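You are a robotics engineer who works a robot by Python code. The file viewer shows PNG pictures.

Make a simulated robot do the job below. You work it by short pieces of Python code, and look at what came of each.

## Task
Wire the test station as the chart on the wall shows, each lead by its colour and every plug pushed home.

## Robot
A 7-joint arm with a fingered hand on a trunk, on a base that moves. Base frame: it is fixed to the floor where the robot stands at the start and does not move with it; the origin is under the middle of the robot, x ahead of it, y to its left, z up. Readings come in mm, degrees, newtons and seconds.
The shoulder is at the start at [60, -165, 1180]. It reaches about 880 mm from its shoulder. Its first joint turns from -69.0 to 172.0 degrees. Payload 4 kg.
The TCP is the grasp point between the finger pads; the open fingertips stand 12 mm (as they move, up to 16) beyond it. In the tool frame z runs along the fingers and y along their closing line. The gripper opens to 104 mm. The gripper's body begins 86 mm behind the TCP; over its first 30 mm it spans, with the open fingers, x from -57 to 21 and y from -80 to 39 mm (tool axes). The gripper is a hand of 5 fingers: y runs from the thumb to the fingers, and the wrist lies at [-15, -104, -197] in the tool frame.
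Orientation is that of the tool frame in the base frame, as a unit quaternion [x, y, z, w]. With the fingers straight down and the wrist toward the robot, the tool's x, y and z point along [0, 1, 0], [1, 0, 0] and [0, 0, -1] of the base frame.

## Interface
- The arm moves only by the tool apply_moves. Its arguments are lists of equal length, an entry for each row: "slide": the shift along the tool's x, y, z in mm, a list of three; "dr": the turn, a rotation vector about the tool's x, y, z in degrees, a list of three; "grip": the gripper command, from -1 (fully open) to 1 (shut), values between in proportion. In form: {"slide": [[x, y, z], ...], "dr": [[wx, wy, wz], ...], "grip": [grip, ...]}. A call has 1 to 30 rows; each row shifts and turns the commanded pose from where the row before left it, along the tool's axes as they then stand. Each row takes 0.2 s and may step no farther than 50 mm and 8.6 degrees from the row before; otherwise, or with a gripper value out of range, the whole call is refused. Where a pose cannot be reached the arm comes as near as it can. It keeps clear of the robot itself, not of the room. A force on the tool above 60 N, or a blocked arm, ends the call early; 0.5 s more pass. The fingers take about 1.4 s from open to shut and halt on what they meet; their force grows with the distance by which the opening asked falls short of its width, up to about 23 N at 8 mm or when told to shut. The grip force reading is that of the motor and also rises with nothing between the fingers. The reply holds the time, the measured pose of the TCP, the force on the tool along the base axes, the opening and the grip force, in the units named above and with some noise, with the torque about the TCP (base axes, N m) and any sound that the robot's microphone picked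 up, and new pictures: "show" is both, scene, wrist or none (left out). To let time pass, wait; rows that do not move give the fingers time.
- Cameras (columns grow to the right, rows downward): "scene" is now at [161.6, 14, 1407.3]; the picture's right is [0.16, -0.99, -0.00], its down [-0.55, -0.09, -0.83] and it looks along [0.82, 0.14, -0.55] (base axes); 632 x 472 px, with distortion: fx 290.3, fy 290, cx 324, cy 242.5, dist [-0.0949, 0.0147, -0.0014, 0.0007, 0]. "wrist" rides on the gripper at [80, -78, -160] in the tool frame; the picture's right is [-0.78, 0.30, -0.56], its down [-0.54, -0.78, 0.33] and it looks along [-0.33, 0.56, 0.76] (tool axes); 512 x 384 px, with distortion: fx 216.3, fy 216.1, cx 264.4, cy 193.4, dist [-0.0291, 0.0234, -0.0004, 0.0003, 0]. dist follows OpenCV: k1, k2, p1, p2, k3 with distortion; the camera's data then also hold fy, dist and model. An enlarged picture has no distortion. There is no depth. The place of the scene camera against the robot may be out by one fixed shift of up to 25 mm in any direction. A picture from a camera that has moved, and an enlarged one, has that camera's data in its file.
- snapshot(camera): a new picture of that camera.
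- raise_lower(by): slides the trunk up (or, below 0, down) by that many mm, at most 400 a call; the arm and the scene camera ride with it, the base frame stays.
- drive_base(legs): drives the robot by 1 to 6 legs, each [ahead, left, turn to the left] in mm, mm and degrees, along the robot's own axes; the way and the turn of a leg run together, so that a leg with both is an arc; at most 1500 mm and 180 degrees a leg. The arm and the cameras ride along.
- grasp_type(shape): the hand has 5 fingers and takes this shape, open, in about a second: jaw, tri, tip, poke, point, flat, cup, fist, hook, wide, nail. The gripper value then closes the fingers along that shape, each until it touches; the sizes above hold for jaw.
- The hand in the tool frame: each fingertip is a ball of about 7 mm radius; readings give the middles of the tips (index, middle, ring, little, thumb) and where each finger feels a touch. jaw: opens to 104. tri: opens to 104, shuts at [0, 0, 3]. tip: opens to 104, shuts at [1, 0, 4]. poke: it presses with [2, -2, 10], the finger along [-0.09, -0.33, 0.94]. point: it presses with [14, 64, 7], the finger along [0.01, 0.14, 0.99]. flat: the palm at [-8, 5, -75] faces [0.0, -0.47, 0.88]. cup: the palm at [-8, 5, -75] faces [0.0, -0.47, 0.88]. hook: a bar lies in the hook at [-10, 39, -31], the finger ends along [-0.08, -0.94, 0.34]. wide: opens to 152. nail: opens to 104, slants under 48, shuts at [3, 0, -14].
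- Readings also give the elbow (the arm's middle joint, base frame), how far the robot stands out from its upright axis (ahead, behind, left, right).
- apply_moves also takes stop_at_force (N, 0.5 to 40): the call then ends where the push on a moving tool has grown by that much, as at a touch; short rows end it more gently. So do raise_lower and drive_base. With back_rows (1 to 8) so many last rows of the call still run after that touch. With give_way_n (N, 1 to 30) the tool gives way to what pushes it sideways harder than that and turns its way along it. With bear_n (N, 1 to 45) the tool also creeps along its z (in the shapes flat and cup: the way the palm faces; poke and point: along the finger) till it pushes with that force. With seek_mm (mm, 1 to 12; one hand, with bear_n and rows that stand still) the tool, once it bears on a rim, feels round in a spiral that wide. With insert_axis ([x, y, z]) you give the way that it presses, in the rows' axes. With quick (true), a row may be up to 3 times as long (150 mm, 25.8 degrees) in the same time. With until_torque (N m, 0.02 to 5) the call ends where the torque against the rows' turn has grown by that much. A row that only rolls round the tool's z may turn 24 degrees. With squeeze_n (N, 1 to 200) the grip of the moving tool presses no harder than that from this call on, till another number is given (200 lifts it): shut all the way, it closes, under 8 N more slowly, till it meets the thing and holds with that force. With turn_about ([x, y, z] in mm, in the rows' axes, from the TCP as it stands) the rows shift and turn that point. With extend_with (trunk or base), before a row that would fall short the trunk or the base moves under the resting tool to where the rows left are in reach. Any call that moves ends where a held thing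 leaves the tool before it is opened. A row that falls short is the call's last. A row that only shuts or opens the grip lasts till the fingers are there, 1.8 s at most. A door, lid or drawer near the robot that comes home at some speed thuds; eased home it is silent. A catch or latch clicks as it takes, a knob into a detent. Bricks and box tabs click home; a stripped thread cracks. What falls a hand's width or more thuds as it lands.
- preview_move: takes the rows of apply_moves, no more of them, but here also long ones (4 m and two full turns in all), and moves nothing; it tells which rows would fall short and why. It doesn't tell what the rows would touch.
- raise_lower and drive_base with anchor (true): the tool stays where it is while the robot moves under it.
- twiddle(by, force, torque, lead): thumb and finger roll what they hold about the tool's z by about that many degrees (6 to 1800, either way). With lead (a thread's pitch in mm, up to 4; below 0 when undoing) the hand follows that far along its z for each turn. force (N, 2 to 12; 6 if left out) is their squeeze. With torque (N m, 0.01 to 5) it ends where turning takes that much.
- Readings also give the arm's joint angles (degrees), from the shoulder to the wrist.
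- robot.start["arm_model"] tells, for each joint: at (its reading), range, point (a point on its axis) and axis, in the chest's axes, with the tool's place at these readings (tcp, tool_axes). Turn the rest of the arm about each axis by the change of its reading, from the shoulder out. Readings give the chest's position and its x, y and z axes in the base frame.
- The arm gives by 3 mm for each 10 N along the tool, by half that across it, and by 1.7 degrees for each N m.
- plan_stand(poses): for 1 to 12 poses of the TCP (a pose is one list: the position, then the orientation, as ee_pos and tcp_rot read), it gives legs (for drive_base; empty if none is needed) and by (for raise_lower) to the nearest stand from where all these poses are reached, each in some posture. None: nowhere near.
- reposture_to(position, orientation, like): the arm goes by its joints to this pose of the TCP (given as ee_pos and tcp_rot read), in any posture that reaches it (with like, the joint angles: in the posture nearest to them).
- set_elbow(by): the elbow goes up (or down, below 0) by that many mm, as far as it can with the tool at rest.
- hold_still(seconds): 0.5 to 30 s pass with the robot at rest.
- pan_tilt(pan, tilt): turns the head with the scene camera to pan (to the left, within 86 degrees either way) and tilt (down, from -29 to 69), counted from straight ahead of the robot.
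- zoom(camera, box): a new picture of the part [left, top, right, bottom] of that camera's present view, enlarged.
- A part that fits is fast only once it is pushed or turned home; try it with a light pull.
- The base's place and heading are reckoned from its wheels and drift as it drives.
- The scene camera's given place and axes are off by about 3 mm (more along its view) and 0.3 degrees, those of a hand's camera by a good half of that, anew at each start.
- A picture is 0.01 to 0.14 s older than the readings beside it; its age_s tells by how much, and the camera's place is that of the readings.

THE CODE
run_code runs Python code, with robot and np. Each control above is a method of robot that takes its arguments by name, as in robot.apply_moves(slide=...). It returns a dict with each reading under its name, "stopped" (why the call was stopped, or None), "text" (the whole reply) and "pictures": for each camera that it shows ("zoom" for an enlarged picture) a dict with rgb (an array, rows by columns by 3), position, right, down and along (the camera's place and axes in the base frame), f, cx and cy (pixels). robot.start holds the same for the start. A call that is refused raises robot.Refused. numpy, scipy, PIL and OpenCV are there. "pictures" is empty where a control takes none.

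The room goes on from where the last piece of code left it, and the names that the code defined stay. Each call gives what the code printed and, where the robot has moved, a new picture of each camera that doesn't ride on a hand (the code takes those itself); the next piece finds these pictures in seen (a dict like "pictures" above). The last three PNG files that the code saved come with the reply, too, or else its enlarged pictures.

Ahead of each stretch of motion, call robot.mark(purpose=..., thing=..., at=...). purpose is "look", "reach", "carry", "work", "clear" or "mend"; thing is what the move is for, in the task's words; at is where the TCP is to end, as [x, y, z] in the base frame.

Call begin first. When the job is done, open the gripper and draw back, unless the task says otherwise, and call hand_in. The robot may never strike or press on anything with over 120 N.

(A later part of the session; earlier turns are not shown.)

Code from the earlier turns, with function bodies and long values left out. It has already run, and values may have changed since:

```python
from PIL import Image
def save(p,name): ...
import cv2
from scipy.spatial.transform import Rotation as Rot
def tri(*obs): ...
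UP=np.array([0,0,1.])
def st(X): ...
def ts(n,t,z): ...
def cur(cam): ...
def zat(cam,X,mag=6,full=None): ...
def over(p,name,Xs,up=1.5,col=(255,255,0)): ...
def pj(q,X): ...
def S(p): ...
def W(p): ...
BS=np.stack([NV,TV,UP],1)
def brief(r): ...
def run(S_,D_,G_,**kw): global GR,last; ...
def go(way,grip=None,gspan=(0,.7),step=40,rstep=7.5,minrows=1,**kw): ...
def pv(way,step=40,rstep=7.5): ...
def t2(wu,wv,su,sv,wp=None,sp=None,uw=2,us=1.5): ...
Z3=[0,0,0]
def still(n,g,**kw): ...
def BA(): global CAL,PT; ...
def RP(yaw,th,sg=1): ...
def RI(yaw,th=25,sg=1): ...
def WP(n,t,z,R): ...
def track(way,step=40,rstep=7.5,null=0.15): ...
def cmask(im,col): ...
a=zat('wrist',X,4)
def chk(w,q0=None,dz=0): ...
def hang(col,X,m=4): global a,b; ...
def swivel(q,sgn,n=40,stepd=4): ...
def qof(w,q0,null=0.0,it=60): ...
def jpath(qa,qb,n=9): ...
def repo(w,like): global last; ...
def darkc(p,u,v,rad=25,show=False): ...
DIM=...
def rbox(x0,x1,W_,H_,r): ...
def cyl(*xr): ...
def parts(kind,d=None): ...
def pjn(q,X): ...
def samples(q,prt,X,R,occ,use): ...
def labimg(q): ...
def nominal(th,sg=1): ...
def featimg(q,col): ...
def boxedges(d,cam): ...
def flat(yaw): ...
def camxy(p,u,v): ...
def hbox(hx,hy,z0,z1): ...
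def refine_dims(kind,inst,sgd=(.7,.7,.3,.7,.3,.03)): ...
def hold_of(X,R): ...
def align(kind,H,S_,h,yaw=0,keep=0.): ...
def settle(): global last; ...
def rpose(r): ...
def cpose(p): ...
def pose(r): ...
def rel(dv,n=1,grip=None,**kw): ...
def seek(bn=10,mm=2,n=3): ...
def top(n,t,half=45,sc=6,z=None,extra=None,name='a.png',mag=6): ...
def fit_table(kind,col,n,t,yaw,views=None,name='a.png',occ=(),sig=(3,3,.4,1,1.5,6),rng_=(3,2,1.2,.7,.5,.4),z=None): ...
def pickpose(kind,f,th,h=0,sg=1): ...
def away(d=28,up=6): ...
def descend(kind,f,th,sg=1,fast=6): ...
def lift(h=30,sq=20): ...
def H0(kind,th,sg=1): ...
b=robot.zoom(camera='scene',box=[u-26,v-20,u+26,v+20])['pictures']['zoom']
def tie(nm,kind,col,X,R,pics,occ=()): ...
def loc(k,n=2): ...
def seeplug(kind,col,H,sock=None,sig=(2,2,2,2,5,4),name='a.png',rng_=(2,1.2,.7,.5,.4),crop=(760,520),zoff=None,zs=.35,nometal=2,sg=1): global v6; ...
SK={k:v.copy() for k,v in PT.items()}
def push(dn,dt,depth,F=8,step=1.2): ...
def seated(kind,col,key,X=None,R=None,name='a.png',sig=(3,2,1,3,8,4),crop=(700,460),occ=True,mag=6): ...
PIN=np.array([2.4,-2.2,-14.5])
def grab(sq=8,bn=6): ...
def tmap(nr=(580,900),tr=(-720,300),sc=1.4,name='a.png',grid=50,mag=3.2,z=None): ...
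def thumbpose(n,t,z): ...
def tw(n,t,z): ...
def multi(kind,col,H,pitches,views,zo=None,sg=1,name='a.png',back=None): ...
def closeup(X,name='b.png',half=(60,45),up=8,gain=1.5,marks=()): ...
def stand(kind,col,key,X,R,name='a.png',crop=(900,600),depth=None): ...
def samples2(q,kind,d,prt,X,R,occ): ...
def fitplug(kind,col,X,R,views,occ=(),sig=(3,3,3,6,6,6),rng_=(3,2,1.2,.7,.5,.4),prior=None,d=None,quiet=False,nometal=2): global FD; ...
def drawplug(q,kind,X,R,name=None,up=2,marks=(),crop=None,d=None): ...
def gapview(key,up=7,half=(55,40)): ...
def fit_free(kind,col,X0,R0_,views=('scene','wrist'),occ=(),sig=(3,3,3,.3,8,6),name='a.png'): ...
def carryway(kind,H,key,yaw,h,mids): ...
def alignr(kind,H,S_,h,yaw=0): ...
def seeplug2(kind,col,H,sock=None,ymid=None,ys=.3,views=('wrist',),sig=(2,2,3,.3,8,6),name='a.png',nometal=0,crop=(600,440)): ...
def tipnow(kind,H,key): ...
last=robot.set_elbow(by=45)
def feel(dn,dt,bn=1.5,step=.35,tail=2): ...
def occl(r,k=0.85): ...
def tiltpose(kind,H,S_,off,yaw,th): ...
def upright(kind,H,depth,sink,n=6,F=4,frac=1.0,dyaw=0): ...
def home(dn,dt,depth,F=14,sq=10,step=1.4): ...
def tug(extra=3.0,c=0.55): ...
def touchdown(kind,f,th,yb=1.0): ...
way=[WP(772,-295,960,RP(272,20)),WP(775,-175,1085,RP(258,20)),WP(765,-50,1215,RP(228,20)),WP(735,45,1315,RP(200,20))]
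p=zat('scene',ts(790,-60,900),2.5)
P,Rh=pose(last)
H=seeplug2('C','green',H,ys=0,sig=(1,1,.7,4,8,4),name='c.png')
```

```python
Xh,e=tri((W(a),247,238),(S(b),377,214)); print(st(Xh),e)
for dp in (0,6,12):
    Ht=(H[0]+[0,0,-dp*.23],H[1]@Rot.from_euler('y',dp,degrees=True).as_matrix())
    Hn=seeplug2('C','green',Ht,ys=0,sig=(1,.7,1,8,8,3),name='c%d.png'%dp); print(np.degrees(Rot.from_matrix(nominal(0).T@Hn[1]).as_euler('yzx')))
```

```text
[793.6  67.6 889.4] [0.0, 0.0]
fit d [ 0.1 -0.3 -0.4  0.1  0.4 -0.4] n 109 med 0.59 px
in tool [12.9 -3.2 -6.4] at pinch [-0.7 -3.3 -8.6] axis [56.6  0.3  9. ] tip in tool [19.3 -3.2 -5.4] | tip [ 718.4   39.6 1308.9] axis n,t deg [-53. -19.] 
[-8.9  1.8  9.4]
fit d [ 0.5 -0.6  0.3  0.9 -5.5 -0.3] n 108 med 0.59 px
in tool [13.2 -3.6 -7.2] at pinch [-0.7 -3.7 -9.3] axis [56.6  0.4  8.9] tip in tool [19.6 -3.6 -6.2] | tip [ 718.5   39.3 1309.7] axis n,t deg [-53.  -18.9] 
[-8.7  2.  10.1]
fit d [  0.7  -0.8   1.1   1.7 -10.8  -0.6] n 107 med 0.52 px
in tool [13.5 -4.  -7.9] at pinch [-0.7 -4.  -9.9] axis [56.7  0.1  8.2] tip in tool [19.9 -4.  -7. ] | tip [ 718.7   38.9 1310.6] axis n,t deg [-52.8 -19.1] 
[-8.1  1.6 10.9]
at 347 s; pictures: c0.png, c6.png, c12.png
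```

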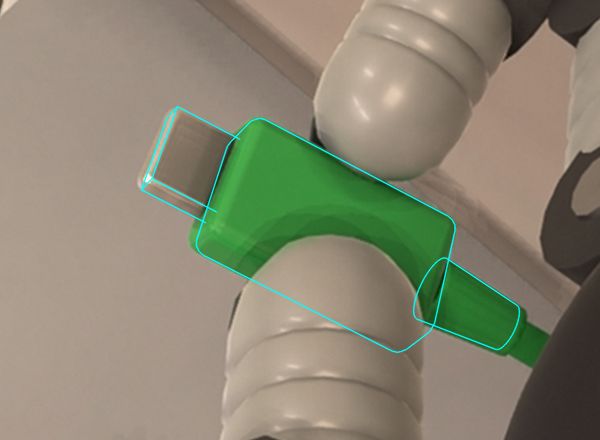

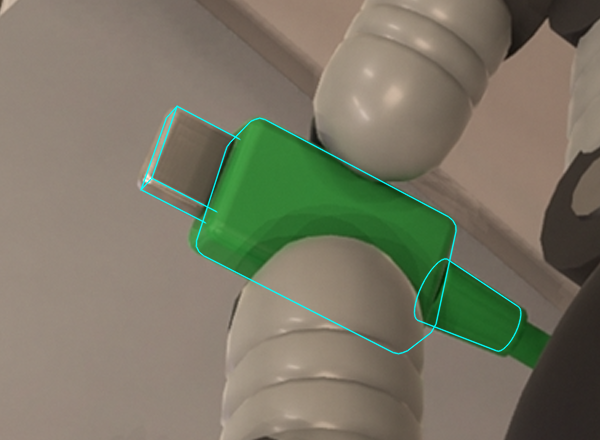

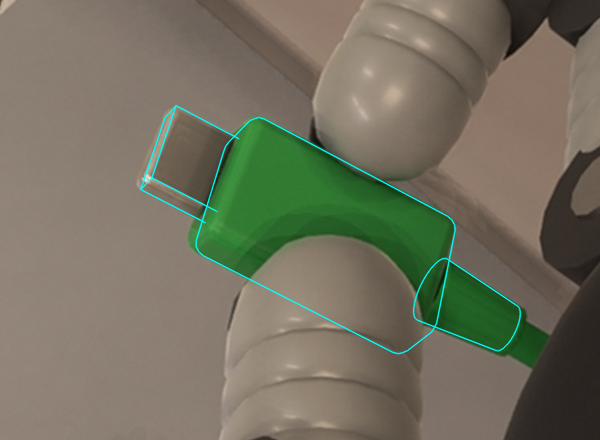

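```python
way=[WP(695,140,1330,RP(190,20)),WP(655,215,1322,RP(181,20))]
way2=[WP(662,215,1292,RP(181,20)),WP(730,210,1235,RI(8,100)),WP(815,195,1160,RI(22,68)),WP(890,190,1100,RI(18,42))]
track(way+way2+[WP(968,204,1045,RI(0,30))],step=35); pv(way+way2+[WP(968,204,1045,RI(0,30))],step=35)
```

```text
0 [ 733.   48. 1297.] [105.  15. -82.  75. 136. -83. -26.] e0 0 wr [ 844.  -21. 1478.] el [ 745. -313. 1392.]
3 [ 696.  134. 1315.] [101.   4. -71.  72. 122. -79.  -8.] e0 0 wr [ 796.   46. 1496.] el [ 742. -246. 1377.]
6 [ 655.  218. 1293.] [100.  -6. -72.  71. 111. -71.   7.] e0 0 wr [ 738.  114. 1474.] el [ 726. -188. 1369.]
9 [ 734.  212. 1217.] [ 93.  -6. -74.  64. 103. -71. -14.] e0 0 wr [ 794.  115. 1409.] el [ 732. -189. 1327.]
12 [ 796.  203. 1167.] [ 88.  -1. -77.  71.  91. -62. -30.] e0 0 wr [ 800.   92. 1361.] el [ 742. -218. 1300.]
15 [ 862.  197. 1118.] [ 82.   5. -82.  78.  68. -47. -34.] e0 0 wr [ 800.   64. 1287.] el [ 748. -252. 1262.]
18 [ 943.  200. 1065.] [ 71.   2. -82.  70.  28. -39. -18.] e0 0 wr [ 807.   75. 1192.] el [ 730. -236. 1199.]
20 [ 982.  206. 1040.] [ 67.  -5. -79.  57.  11. -37. -10.] e0 0 wr [ 818.  102. 1151.] el [ 708. -199. 1174.]
20 rows: every row is in reach
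fingertips at the last pose, as now bent (base frame): [[870.0, 476.0, 1045.0], [840.0, 455.0, 1078.0], [843.0, 454.0, 1096.0], [845.0, 453.0, 1109.0], [875.0, 453.0, 1046.0]]
at 347 s; pictures: scene
```

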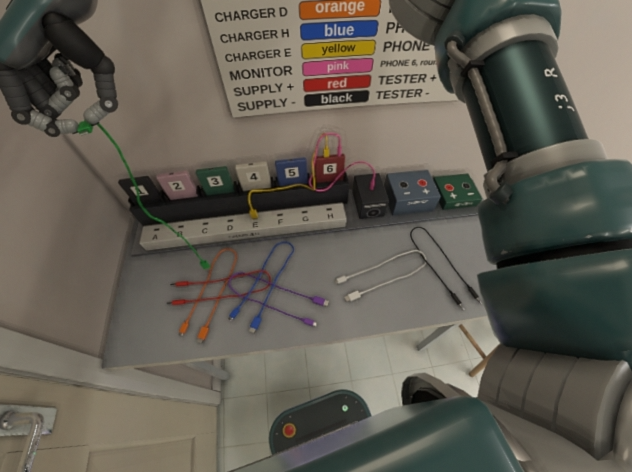

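```python
r=go(way,step=15); last=robot.hold_still(seconds=1.0)
a=zat('wrist',ts(716,216,885),4); b=zat('scene',ts(716,216,885),4)
over(W(a),'a.png',[ts(716,216,895)]); over(S(b),'b.png',[ts(716,216,895)]);
```

```text
t 351.0 tcp [ 650.9  214.7 1309.2] F [-0.1 -1.3  0.1] w 6.7 ff 8.1 q [116, -5, -91, 70, 136, -59, -1] stopped None
   | touch: [[-0.3, 5.3, -8.0], -, -, -, [0.6, -7.3, -7.7]]
   | joints allow a turn about the tool's z of: [70.0, -50.0]
   rows 13 err [-1.4 -2.4  1.7] [ 0.1 -0.1 -0.2]
at 353 s; pictures: scene, a.png, b.png
```

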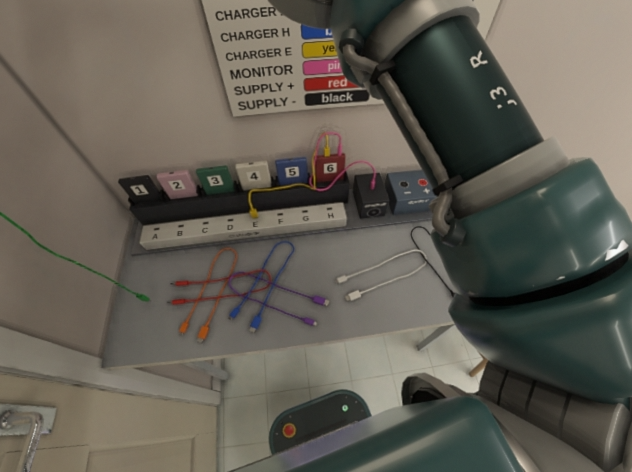

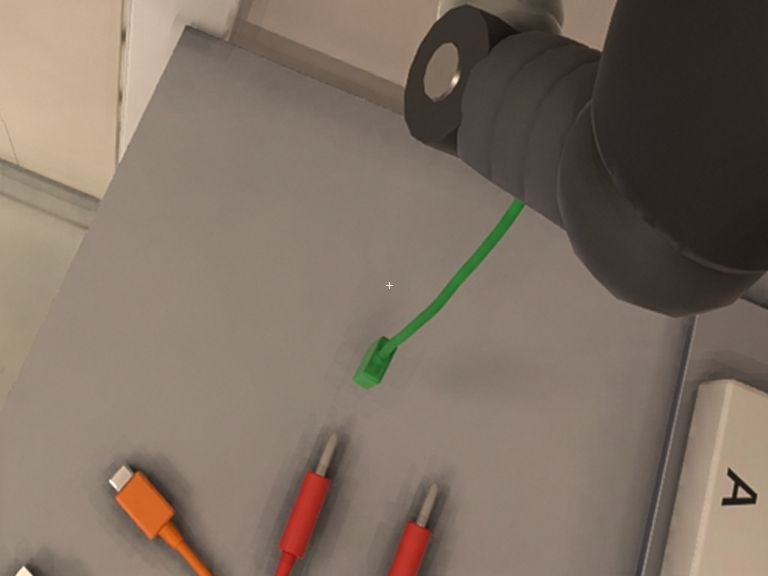

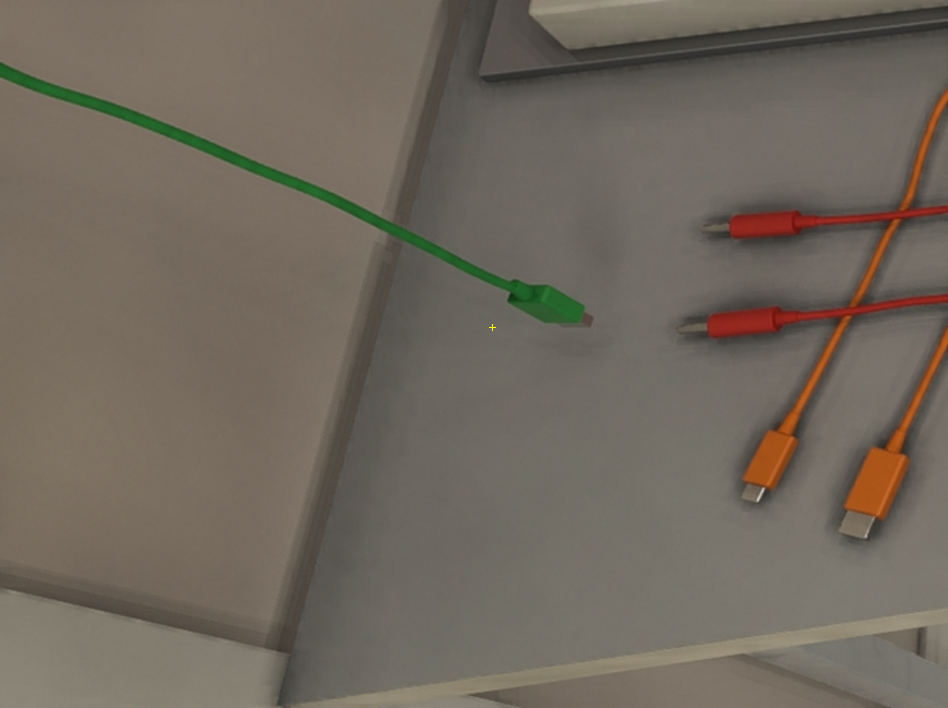

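```python
way2=[WP(658,226,1294,RP(181,20)),WP(725,226,1238,RI(4,103)),WP(800,212,1172,RI(18,75))]
r=go(way2,step=24); settle()
print(last.get('touch'))
p=zat('scene',ts(800,200,930),2); Image.fromarray(cv2.resize(np.asarray(p['rgb']),None,fx=1.6,fy=1.6,interpolation=cv2.INTER_CUBIC)).save('a.png')
H=seeplug2('C','green',H,ys=0,sig=(1,.7,1,8,8,3),name='b.png')
```

```text
t 357.5 tcp [ 805.   217.2 1157.4] F [ 0.8  0.2 -0.3] w 6.6 ff 8.1 q [99, -3, -94, 67, 106, -50, -33] stopped None
   | touch: [[-0.2, 4.5, -8.4], -, -, -, [1.1, -8.3, -7.7]]
   | joints allow a turn about the tool's z of: [120.0, -40.0]
   rows 10 err [-0.3  1.3 -1. ] [-0.2  0.2 -0.1]
[[-0.4, 3.6, -8.1], None, None, None, [0.7, -8.1, -8.0]]
fit d [ 0.4  0.1 -0.4 -2.7  3.4  3.2] n 97 med 0.45 px
in tool [13.2 -2.8 -6.3] at pinch [ 0.2 -3.8 -7.8] axis [56.8  4.3  6.6] tip in tool [19.5 -2.4 -5.6] | tip [ 786.2  208.7 1158.1] axis n,t deg [-52.  -12.2]
at 358 s; pictures: scene, a.png, b.png
```

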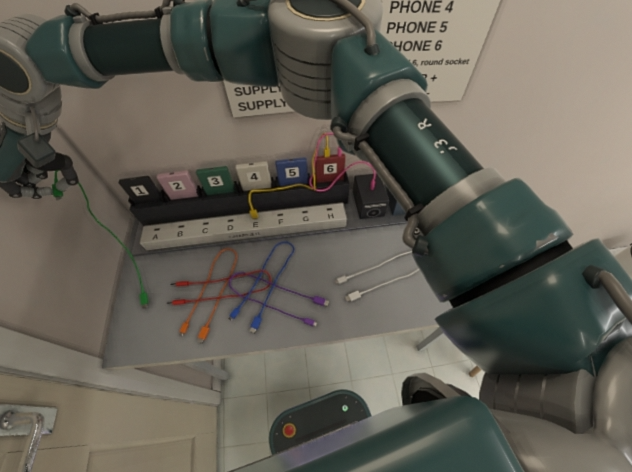

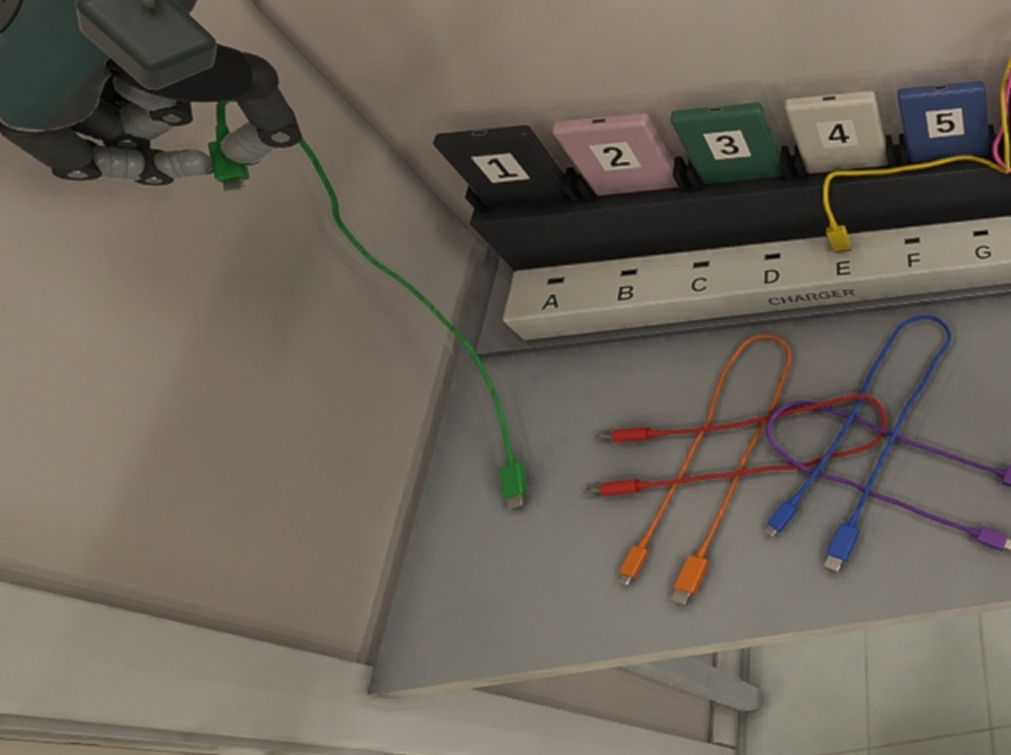

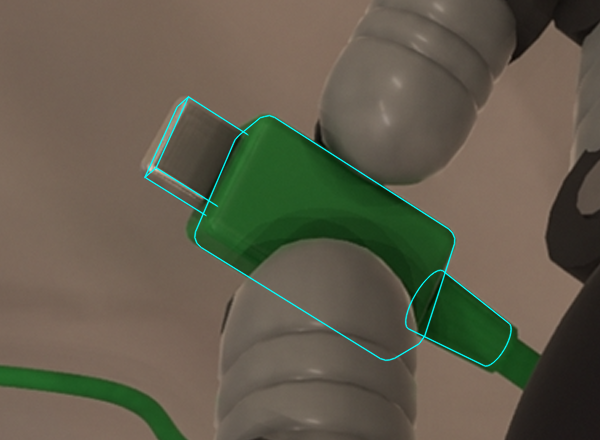

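```python
def both(kind,col,H,pitches=(0,8,16),rolls=(0,),name='a.png',zp=None):
    P0,R0=pose(last); X,R=P0+R0@H[0],R0@H[1]
    qw=W(zat('wrist',X-R[:,0]*3,6)); qs0=S(zat('scene',X-R[:,0]*5,6)); oc=occl(last); out=[]
    pin=P0+R0@np.array([0.,-3.6,-9.3]) if zp is None else P0+R0@np.array(zp)
    for dp in pitches:
        for dr in rolls:
            Q=Rot.from_rotvec(R0[:,1]*np.radians(dp)).as_matrix(); Ri=Q@R@Rot.from_euler('x',dr,degrees=True).as_matrix(); Xi=pin+Q@(X-pin); qs=dict(qs0)
            Xi,Ri=fitplug(kind,col,Xi,Ri,[qw],oc,sig=(1,1,.7,1,1,3),quiet=True)
            for it in range(2):
                Xs,_=fitplug(kind,col,Xi,Ri,[qs],oc,sig=(3,3,3,.1,.1,.1),rng_=(4,3,2,1.2,.7,.5),quiet=True); qs=dict(qs); qs['position']=qs['position']-(Xs-Xi)
                Xi,Ri=fitplug(kind,col,Xi,Ri,[qw,qs],oc,sig=(1,1,.7,8,8,4),rng_=(2,1.2,.7,.5,.4),quiet=it==0)
            Hn=(R0.T@(Xi-P0),R0.T@Ri); print(dp,dr,Hn[0],'pitch,yaw,roll',Rot.from_matrix(Hn[1]).as_euler('YZX',degrees=True)*[-1,1,1],'scene shift',st(qs['position']-qs0['position'])); out.append((Hn,Xi,Ri,qs))
    Hn,Xi,Ri,qs=out[-1]
    Image.fromarray(np.hstack([drawplug(qs,kind,Xi,Ri,up=3,crop=(440,440)),drawplug(qw,kind,Xi,Ri,up=1.6,crop=(600,440))])).save(name)
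    return [o[0] for o in out]
Hs=both('C','green',H,rolls=(0,-8))
```

```text
fit d [-0.   0.1  0.1 -0.1  0.   0. ] n 206 med 0.36 px
0 0 [13.  -2.6 -5.9] pitch,yaw,roll [7.4 4.8 5.2] scene shift [ 4.4  3.  -2.9]
fit d [-0.   0.1  0.1  0.1  0.1 -0.1] n 209 med 0.38 px
0 -8 [12.8 -2.4 -5.4] pitch,yaw,roll [7.7 5.  4.8] scene shift [ 2.9  1.4 -1.7]
fit d [-0.1  0.2  0.3 -0.1  0.1 -0.1] n 205 med 0.35 px
8 0 [13.6 -3.4 -7.4] pitch,yaw,roll [6.5 4.4 6.3] scene shift [ 5.3  3.8 -3.1]
fit d [-0.1  0.2  0.3  0.6 -0.3  0.2] n 208 med 0.39 px
8 -8 [13.1 -2.8 -6.2] pitch,yaw,roll [7.2 4.8 5.3] scene shift [ 3.8  2.3 -2.2]
fit d [-0.2  0.6  0.8 -1.5 -4.6  3.4] n 205 med 0.34 px
16 0 [14.1 -4.  -8.4] pitch,yaw,roll [6.1 4.2 7.2] scene shift [ 5.4  3.7 -2.8]
fit d [-0.1  0.4  0.5 -0.7 -1.3  0.9] n 207 med 0.36 px
16 -8 [13.7 -3.4 -7.4] pitch,yaw,roll [6.5 4.4 6.3] scene shift [ 5.   3.4 -2.9]
at 358 s; pictures: a.png
```

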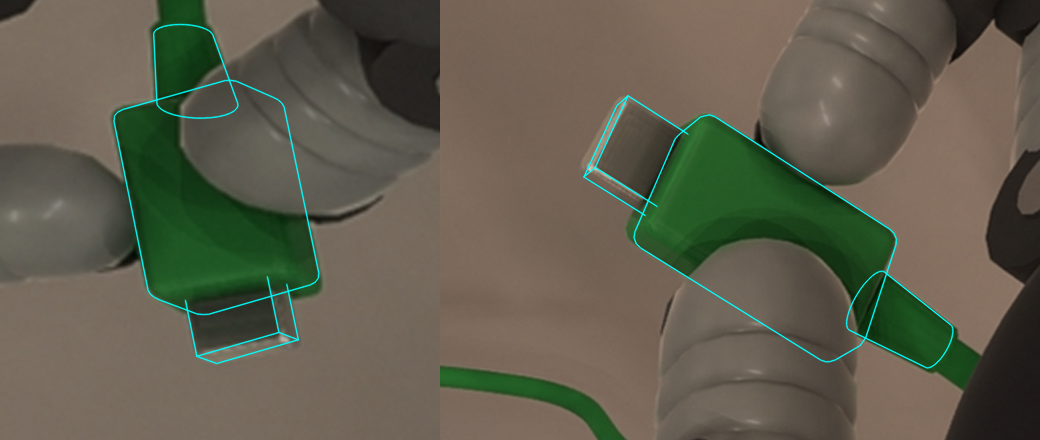

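```python
Hs=both('C','green',Hs[0],pitches=(10,0),rolls=(-22,25,14))
```

```text
fit d [-0.2  0.1  0.6  2.8 -1.1  0.5] n 214 med 0.44 px
10 -22 [13.4 -3.1 -6.6] pitch,yaw,roll [  4.6   3.2 -13.4] scene shift [ 2.6  0.8 -0.8]
fit d [-0.1  0.3  0.3 -0.9 -0.3  0.3] n 208 med 0.36 px
10 25 [13.1 -2.8 -6.2] pitch,yaw,roll [7.2 4.7 5.1] scene shift [ 3.5  1.9 -1.9]
fit d [-0.1  0.2  0.2 -0.5 -0.2  0.2] n 208 med 0.39 px
10 14 [13.  -2.7 -6. ] pitch,yaw,roll [7.3 4.8 4.9] scene shift [ 3.4  1.9 -2. ]
fit d [-0.1  0.1  0.2  4.6 -0.9  0.5] n 209 med 0.41 px
0 -22 [12.6 -2.3 -5.3] pitch,yaw,roll [8.  5.1 4.1] scene shift [ 0.9 -0.9  0.2]
fit d [-0.1  0.2  0.2 -0.4  0.1  0. ] n 209 med 0.37 px
0 25 [12.8 -2.5 -5.6] pitch,yaw,roll [7.5 4.9 4.7] scene shift [ 3.1  1.6 -1.8]
fit d [-0.1  0.1  0.2 -0.3  0.1 -0. ] n 213 med 0.41 px
0 14 [12.4 -1.9 -4.6] pitch,yaw,roll [8.1 5.2 4.1] scene shift [ 2.   0.5 -1.2]
at 358 s; pictures: a.png
```

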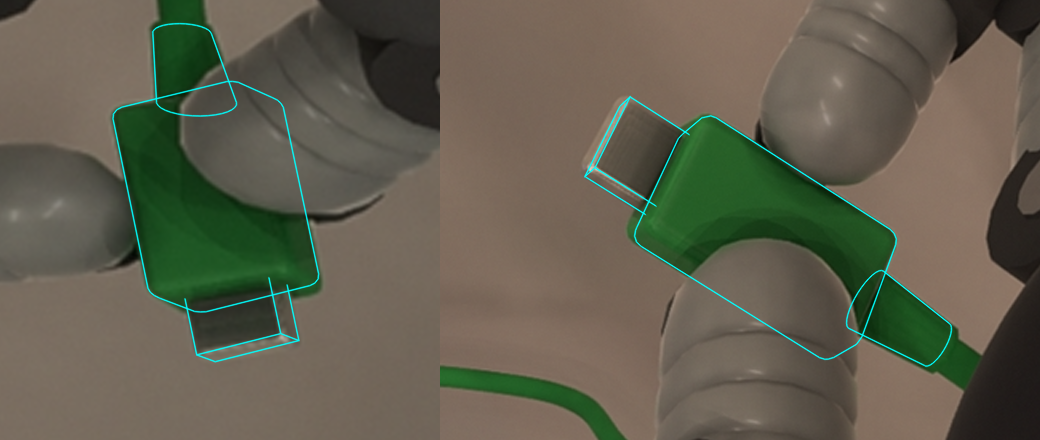

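```python
def mk(pitch,yaw,roll,back=13.2,pin=(0.,-3.5,-8.6)):
    R=Rot.from_euler('YZX',[-pitch,yaw,roll],degrees=True).as_matrix(); return (np.array(pin)+R[:,0]*back,R)
def pyr(H): return Rot.from_matrix(H[1]).as_euler('YZX',degrees=True)*[-1,1,1]
H=seeplug2('C','green',mk(-3,-0.5,5),ys=0,sig=(1,.4,1,5,6,.3),name='b.png'); print(pyr(H))
wf=tiltpose('C',H,SK['P1'],(-4,0,22),0,28)
way=[WP(875,198,1118,RI(18,48)),wf]; track(way,step=25); pv(way,step=25)
```

```text
fit d [ 0.8 -0.3  0.8  3.4 -1.4  0.3] n 87 med 0.33 px
in tool [14.  -4.  -8.5] at pinch [ 0.2 -3.9 -8.2] axis [57.3 -0.4 -1.5] tip in tool [20.4 -4.1 -8.7] | tip [ 785.2  206.6 1160.9] axis n,t deg [-53.  -17.5] 
[-1.5 -0.4  8.4]
0 [ 805.  217. 1158.] [ 96.  -3. -90.  66. 102. -53. -33.] e0 0 wr [ 803.  107. 1352.] el [ 736. -206. 1341.]
3 [ 862.  206. 1123.] [ 90.   3. -91.  75.  76. -41. -29.] e0 0 wr [ 801.   77. 1294.] el [ 747. -239. 1303.]
6 [ 931.  203. 1082.] [ 79.   2. -90.  72.  38. -38. -14.] e0 0 wr [ 805.   77. 1218.] el [ 740. -236. 1242.]
9 [ 983.  209. 1051.] [ 70.  -5. -84.  58.  10. -37.  -5.] e0 0 wr [ 815.  104. 1157.] el [ 714. -198. 1190.]
9 rows: every row is in reach
fingertips at the last pose, as now bent (base frame): [[871.0, 482.0, 1056.0], [840.0, 460.0, 1087.0], [842.0, 459.0, 1105.0], [844.0, 458.0, 1118.0], [876.0, 459.0, 1056.0]]
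at 358 s; pictures: scene, b.png
```

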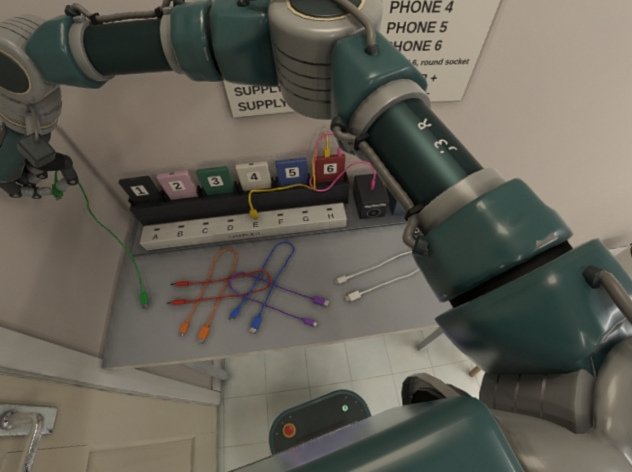

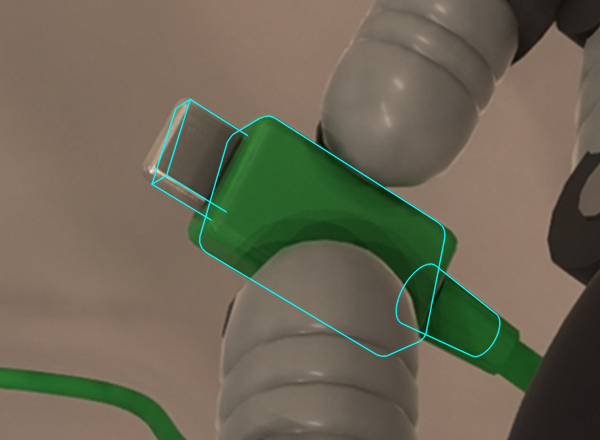

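```python
P0,R0=pose(last); Xc=P0+R0@np.array([6.,-3.5,-8]); qw=W(zat('wrist',Xc,6))
im=np.asarray(qw['rgb']).astype(np.float32)
for i in range(5): im+=np.asarray(zat('wrist',Xc,6)['rgb'])
im/=6; u,v=np.round(pj(qw,Xc)).astype(int); print(u,v)
def big(im,u,v,hw,hh,up,name,gam=.7,grid=20):
    c=im[v-hh:v+hh,u-hw:u+hw]; c=cv2.resize(c,None,fx=up,fy=up,interpolation=cv2.INTER_CUBIC); c=np.clip((c-c.min())/(np.percentile(c,99.5)-c.min()),0,1)**gam*255
    c=c.astype(np.uint8).copy()
    for x in range((u-hw)//grid*grid+grid,u+hw,grid):
        for y in range((v-hh)//grid*grid+grid,v+hh,grid):
            cv2.circle(c,(int((x-u+hw+.5)*up),int((y-v+hh+.5)*up)),1,(255,255,0),-1)
        cv2.putText(c,str(x),(int((x-u+hw)*up)-12,12),0,.4,(255,255,0))
    for y in range((v-hh)//grid*grid+grid,v+hh,grid): cv2.putText(c,str(y),(0,int((y-v+hh)*up)+4),0,.4,(255,255,0))
    Image.fromarray(c).save(name)
big(im,u,v,135,100,4.5,'a.png')
```

```text
256 191
at 358 s; pictures: a.png
```

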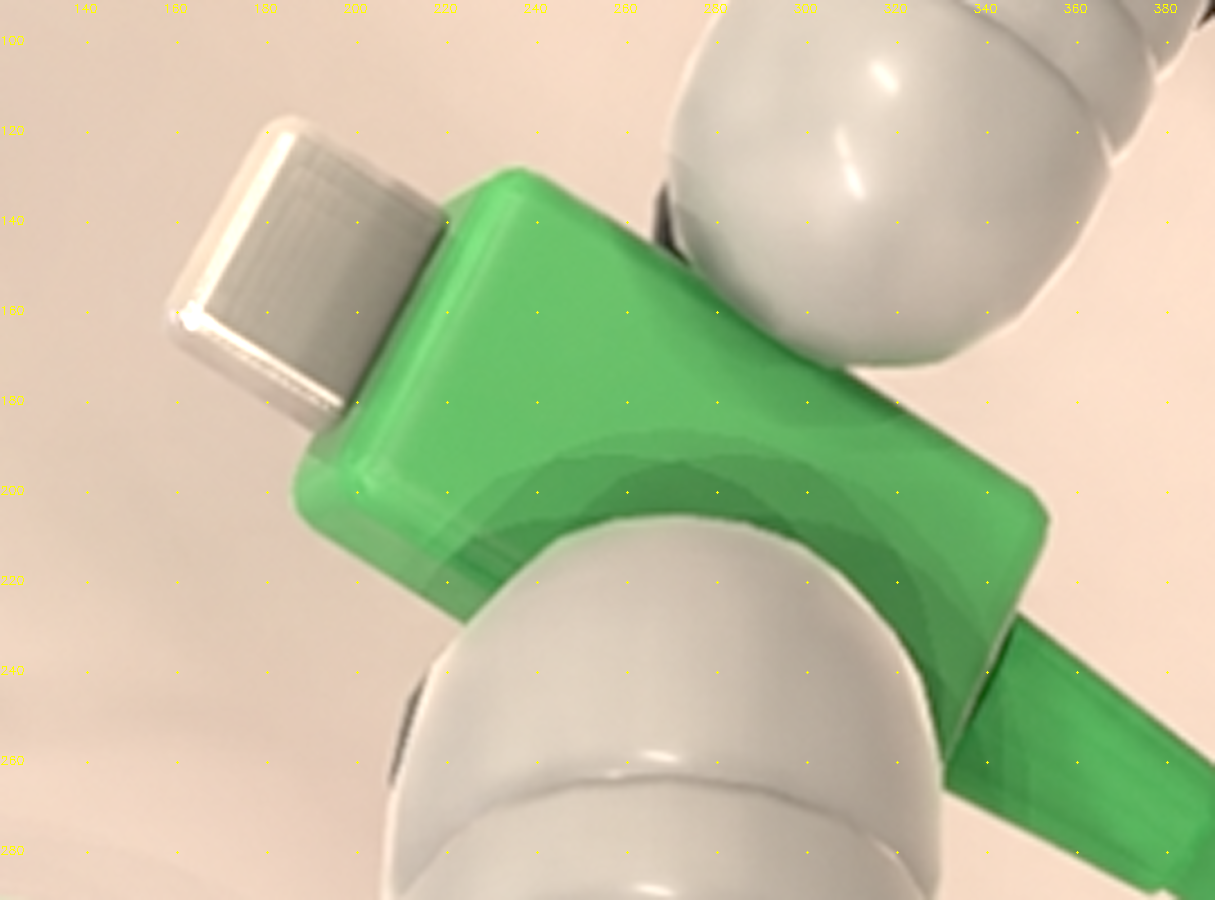

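```python
H=seeplug2('C','green',mk(3,2,-15),ys=0,sig=(1,.4,1,4,6,3),name='b.png',crop=(700,500)); print(pyr(H))
Hs=both('C','green',H,pitches=(0,),rolls=(0,))
```

```text
fit d [ 0.2 -0.3  1.4  6.3 -1.5  1.2] n 102 med 0.36 px
in tool [13.3 -2.9 -6.4] at pinch [ 0.2 -3.7 -7.4] axis [57.   3.5  4.2] tip in tool [19.7 -2.5 -6. ] | tip [ 786.   208.5 1158.4] axis n,t deg [-52.6 -13.3] 
[ 4.2  3.5 -8.6]
fit d [-0.1  0.1  0.1  2.4 -0.4  0.2] n 208 med 0.34 px
0 0 [12.9 -2.6 -5.7] pitch,yaw,roll [7.6 5.  4.5] scene shift [ 2.6  0.9 -1.2]
at 358 s; pictures: b.png, a.png
```

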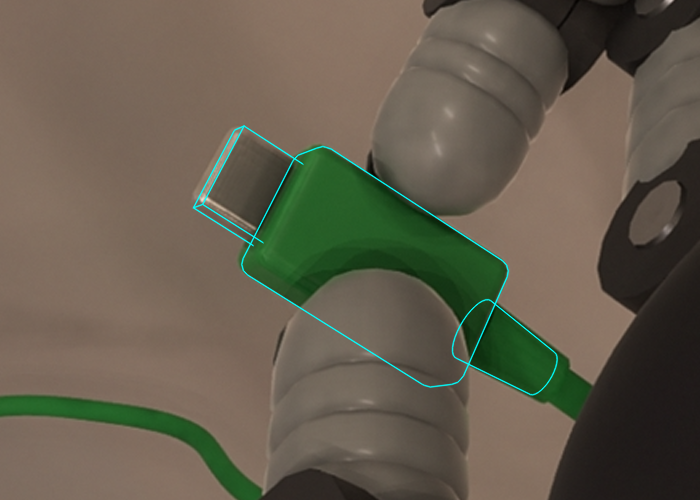

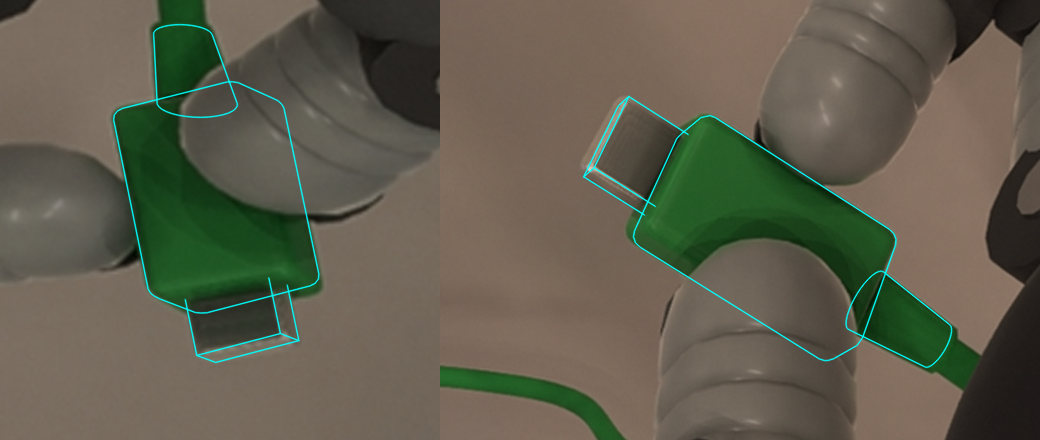

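```python
def lean(kind,H,S_,off,tilt,yaw=0):
    """plug squared to the slot, then its rear leaned toward the wall by tilt about the tip"""
    Xt,Rt=H; y=ts(-np.sin(np.radians(yaw)),np.cos(np.radians(yaw)),0); Rw=np.stack([-UP,y,np.cross(-UP,y)],1)
    Rh=Rot.from_rotvec(y*np.radians(tilt)).as_matrix()@Rw@Rt.T; tipT=Xt+Rt[:,0]*DIM[kind]['l']; return (S_+BS@np.array(off,float)-Rh@tipT,Rh)
wf=lean('C',H,SK['P1'],(-4,0,20),22); print(BS.T@wf[1])
way=[WP(875,198,1118,RI(16,48)),wf]; pv(way,step=25)
r=go(way,step=25); settle()
H=seeplug2('C','green',H,SK['P1'],ys=0,sig=(1,.4,1,2,6,3),name='b.png',crop=(900,600)); print(pyr(H),last.get('touch'))
p=zat('scene',ts(900,200,980),2.2); Image.fromarray(cv2.resize(np.asarray(p['rgb']),None,fx=1.6,fy=1.6,interpolation=cv2.INTER_CUBIC)).save('a.png')
```

```text
[[-0.4  0.1  0.9]
 [-0.   1.  -0.2]
 [-0.9 -0.1 -0.4]]
9 rows: every row is in reach
fingertips at the last pose, as now bent (base frame): [[869.0, 482.0, 1053.0], [835.0, 467.0, 1084.0], [836.0, 467.0, 1103.0], [836.0, 468.0, 1116.0], [872.0, 459.0, 1055.0]]
t 360.7 tcp [ 980.7  208.  1050.5] F [ 0.  -0.3  0.8] w 6.6 ff 7.8 q [77, -10, -97, 54, 16, -46, 3] stopped None
   | touch: [[-0.9, 4.9, -8.0], -, -, -, [-0.9, -8.1, -7.8]]
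   | joints allow a turn about the tool's z of: [60.0, -40.0]
   rows 9 err [1.  0.7 0.4] [-0.  -0.1  0.1]
fit d [-0.5 -0.7  2.6  0.5 -6.4 -4.1] n 114 med 0.34 px
in tool [12.6 -3.3 -3.8] at pinch [-0.8 -3.4 -6.5] axis [56.2  0.4 11.1] tip in tool [18.9 -3.2 -2.6] | tip [ 969.7  204.3 1035.2] axis n,t deg [-15.2  -4.2] ('tip-socket', array([ 0.4, -0.5, 19.8]))
[11.2  0.4 -7.9] [[-0.7, 4.8, -8.2], None, None, None, [-1.0, -8.1, -7.5]]
at 361 s; pictures: scene, b.png, a.png
```

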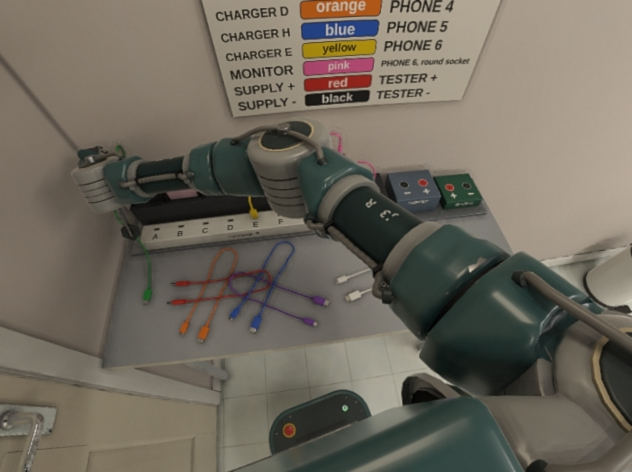

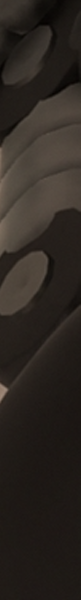

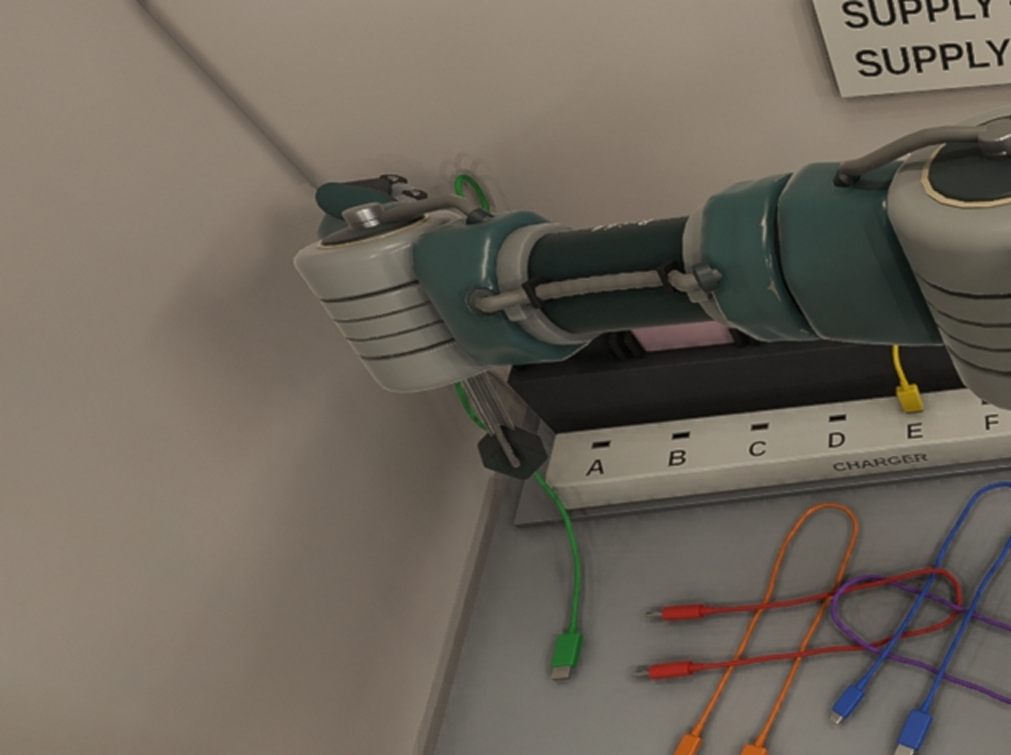

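```python
def shot(X,n=3,mag=6):
    q=W(zat('wrist',X,mag)); im=np.asarray(q['rgb']).astype(np.float32)
    for i in range(n-1): im+=np.asarray(zat('wrist',X,mag)['rgb'])
    q=dict(q); q['rgb']=(im/n); return q
def outline(q,kind,X,R):
    out=[]
    for pr in parts(kind):
        pts=pr if isinstance(pr,np.ndarray) else np.array(pr)
        uv=pjn(q,pts@R.T+X); out.append(cv2.convexHull(uv.astype(np.float32))[:,0])
    return out
def show(q,name,c=None,hw=250,hh=185,up=2.3,gam=.8,polys=(),marks=(),grid=20):
    im=np.asarray(q['rgb'],np.float32); Hh,Ww=im.shape[:2]
    u,v=(Ww//2,Hh//2) if c is None else np.round(c).astype(int); u=int(np.clip(u,hw,Ww-hw)); v=int(np.clip(v,hh,Hh-hh))
    c=cv2.resize(im[v-hh:v+hh,u-hw:u+hw],None,fx=up,fy=up,interpolation=cv2.INTER_CUBIC); c=(np.clip((c-c.min())/(np.percentile(c,99.5)-c.min()),0,1)**gam*255).astype(np.uint8).copy()
    T=lambda p:((np.asarray(p)-[u-hw,v-hh]+.5)*up-.5)
    for pl in polys: cv2.polylines(c,[np.round(T(pl)*16).astype(np.int32)],True,(0,255,255),1,cv2.LINE_AA,4)
    for m in marks: cv2.drawMarker(c,tuple(np.round(T(pj(q,m))).astype(int).tolist()),(255,255,0),cv2.MARKER_CROSS,9,1)
    if grid:
        for x in range((u-hw)//grid*grid+grid,u+hw,grid):
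            for y in range((v-hh)//grid*grid+grid,v+hh,grid): cv2.circle(c,tuple(np.round(T((x,y))).astype(int).tolist()),0,(255,255,0),-1)
            if up*grid>40 or x%(2*grid)==0: cv2.putText(c,str(x),(int(T((x,0))[0])-12,12),0,.4,(255,255,0))
        for y in range((v-hh)//grid*grid+grid,v+hh,grid): cv2.putText(c,str(y),(0,int(T((0,y))[1])+4),0,.4,(255,255,0))
    Image.fromarray(c).save(name)
P0,R0=pose(last); q=shot(SK['P1']+UP*24)
show(q,'a.png',polys=outline(q,'C',P0+R0@H[0],R0@H[1]),marks=[SK['P1']])
save(cur('wrist'),'b.png')
```

```text
at 361 s; pictures: a.png, b.png
```

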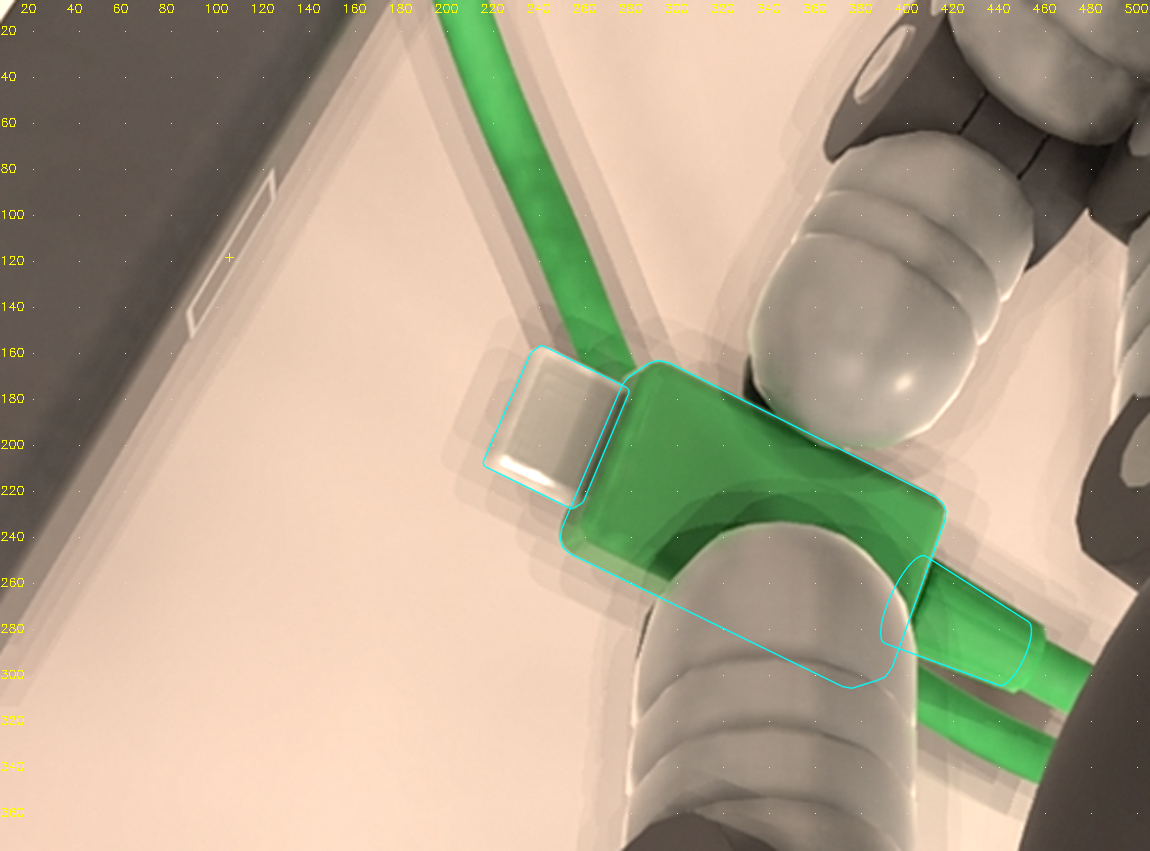

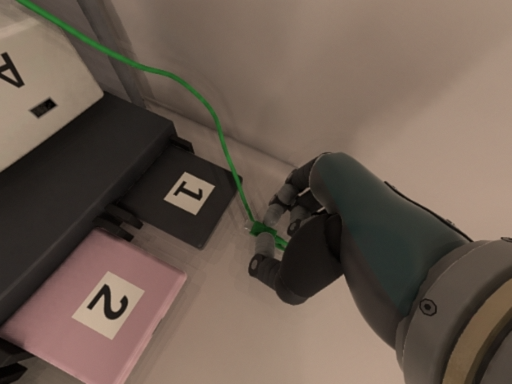

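```python
def ray(q,uv):
    d=q['along']+q['right']*(uv[0]-q['cx'])/q['f']+q['down']*(uv[1]-q['cy'])/q['f']; return np.array(q['position']),d/np.linalg.norm(d)
def onray(q,uv,X):
    o,d=ray(q,uv); return o+d*((X-o)@d)
Sx=onray(q,(106.7,117),SK['P1']); print(st(Sx-SK['P1']))
robot.mark(purpose='work',thing='green small plug into Phone 1',at=(SK['P1']+UP*14).tolist())
r=go([lean('C',H,Sx,(0.5,0,2.2),19)],step=8); settle()
H=seeplug2('C','green',H,Sx,ys=0,sig=(1,.3,.6,2,6,1),name='b.png'); print(pyr(H),last.get('touch'))
P0,R0=pose(last); q=shot(SK['P1']+UP*3)
show(q,'a.png',hw=90,hh=70,up=6,marks=[SK['P1']],grid=10)
```

```text
[-0.1  0.3  0.1]
t 362.2 tcp [ 982.   207.2 1032.6] F [-0.  -0.8 -0.5] w 6.6 ff 7.8 q [74, -10, -92, 53, 14, -44, 4] stopped None
   | touch: [[-1.2, 4.5, -7.0], -, -, -, [-1.3, -8.3, -7.8]]
   | joints allow a turn about the tool's z of: [60.0, -40.0]
   rows 3 err [ 0.2 -0.3 -0.1] [ 0.2  0.1 -0.1]
fit d [ 0.3  0.6  0.1  1.  -2.6  2. ] n 114 med 0.46 px
in tool [12.9 -2.7 -3.8] at pinch [-1.2 -3.4 -7.2] axis [55.7  2.6 13.3] tip in tool [19.1 -2.4 -2.3] | tip [ 970.1  205.5 1017. ] axis n,t deg [-16.1   2.1] ('tip-socket', array([0.8, 0.4, 1.5]))
[13.4  2.6 -6.9] [[-1.1, 4.7, -8.5], None, None, None, [-1.4, -7.9, -8.1]]
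at 363 s; pictures: scene, b.png, a.png
```

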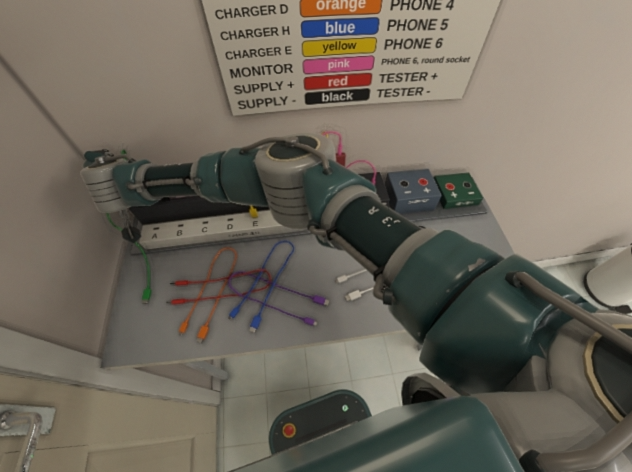

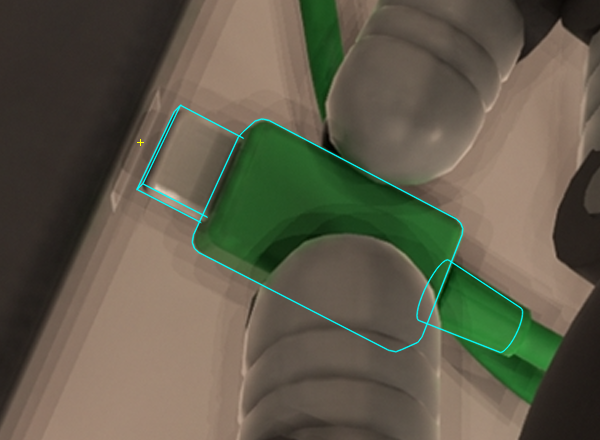

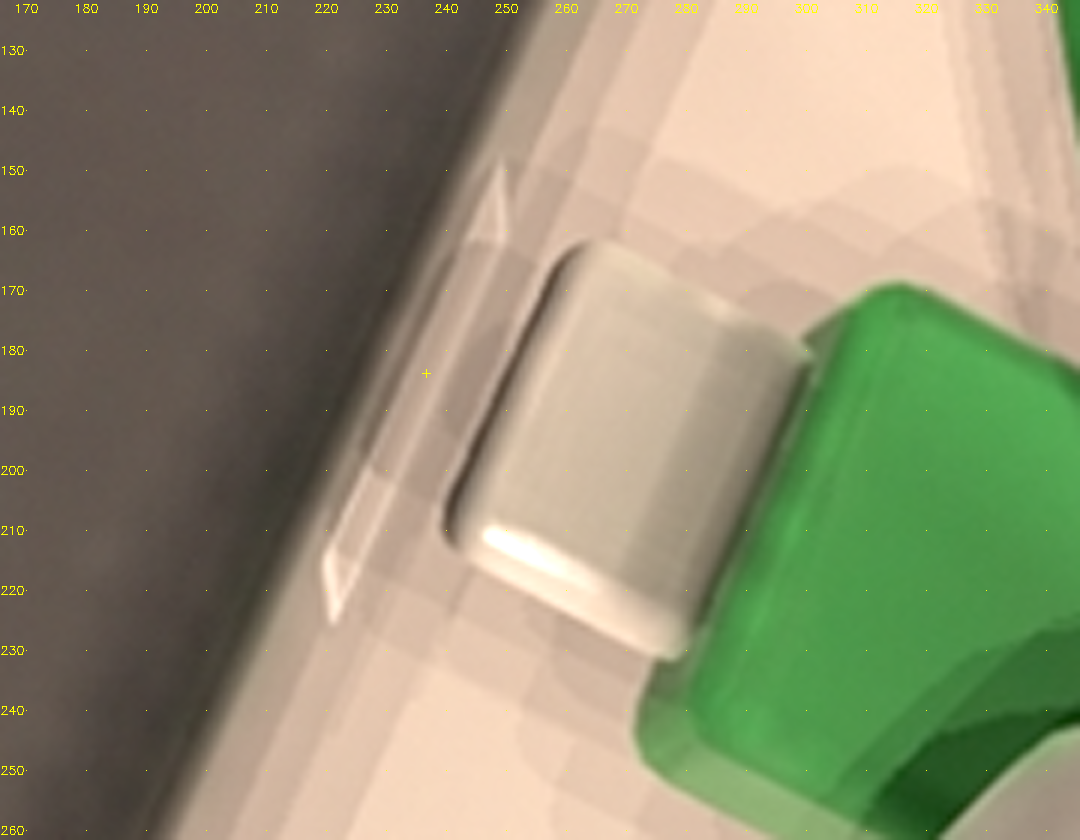

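```python
def rows(L,g=1.0,**kw):
    Rr=rpose(last)[1]; return run([Rr.T@(BS@np.array(d,float)) for d in L],[Z3]*len(L),[g]*len(L),**kw)
r=rows([(0,-1.1,-.6),(-.1,0,-1.2),(-.2,0,-1.0),(-.2,0,-1.0)],stop_at_force=2.5); settle()
print([l for l in last['text'].split('\n') if 'mean' in l],last.get('touch'))
q=shot(SK['P1']+UP*3); show(q,'a.png',hw=90,hh=70,up=6,marks=[SK['P1']],grid=10)
```

```text
t 364.4 tcp [ 981.4  207.3 1030.3] F [-0.5 -0.4  0.3] w 6.7 ff 7.8 q [74, -10, -92, 53, 13, -44, 4] stopped stopped in row 4: the force on the tool changed by as much as was asked; the commanded pose now lies on the row's line, as far along as the tool got
   | touch: [[-0.5, 4.8, -8.1], -, -, -, [-1.9, -8.2, -7.7]]
   | joints allow a turn about the tool's z of: [60.0, -40.0]
   | stopped in row 4: the force on the tool changed by as much as was asked; the commanded pose now lies on the row's line, as far along as the tool got
['mean force: [-0.56, -0.41, 0.04]'] [[0.1, 4.7, -7.7], None, None, None, [-0.8, -8.0, -8.5]]
at 365 s; pictures: scene, a.png
```

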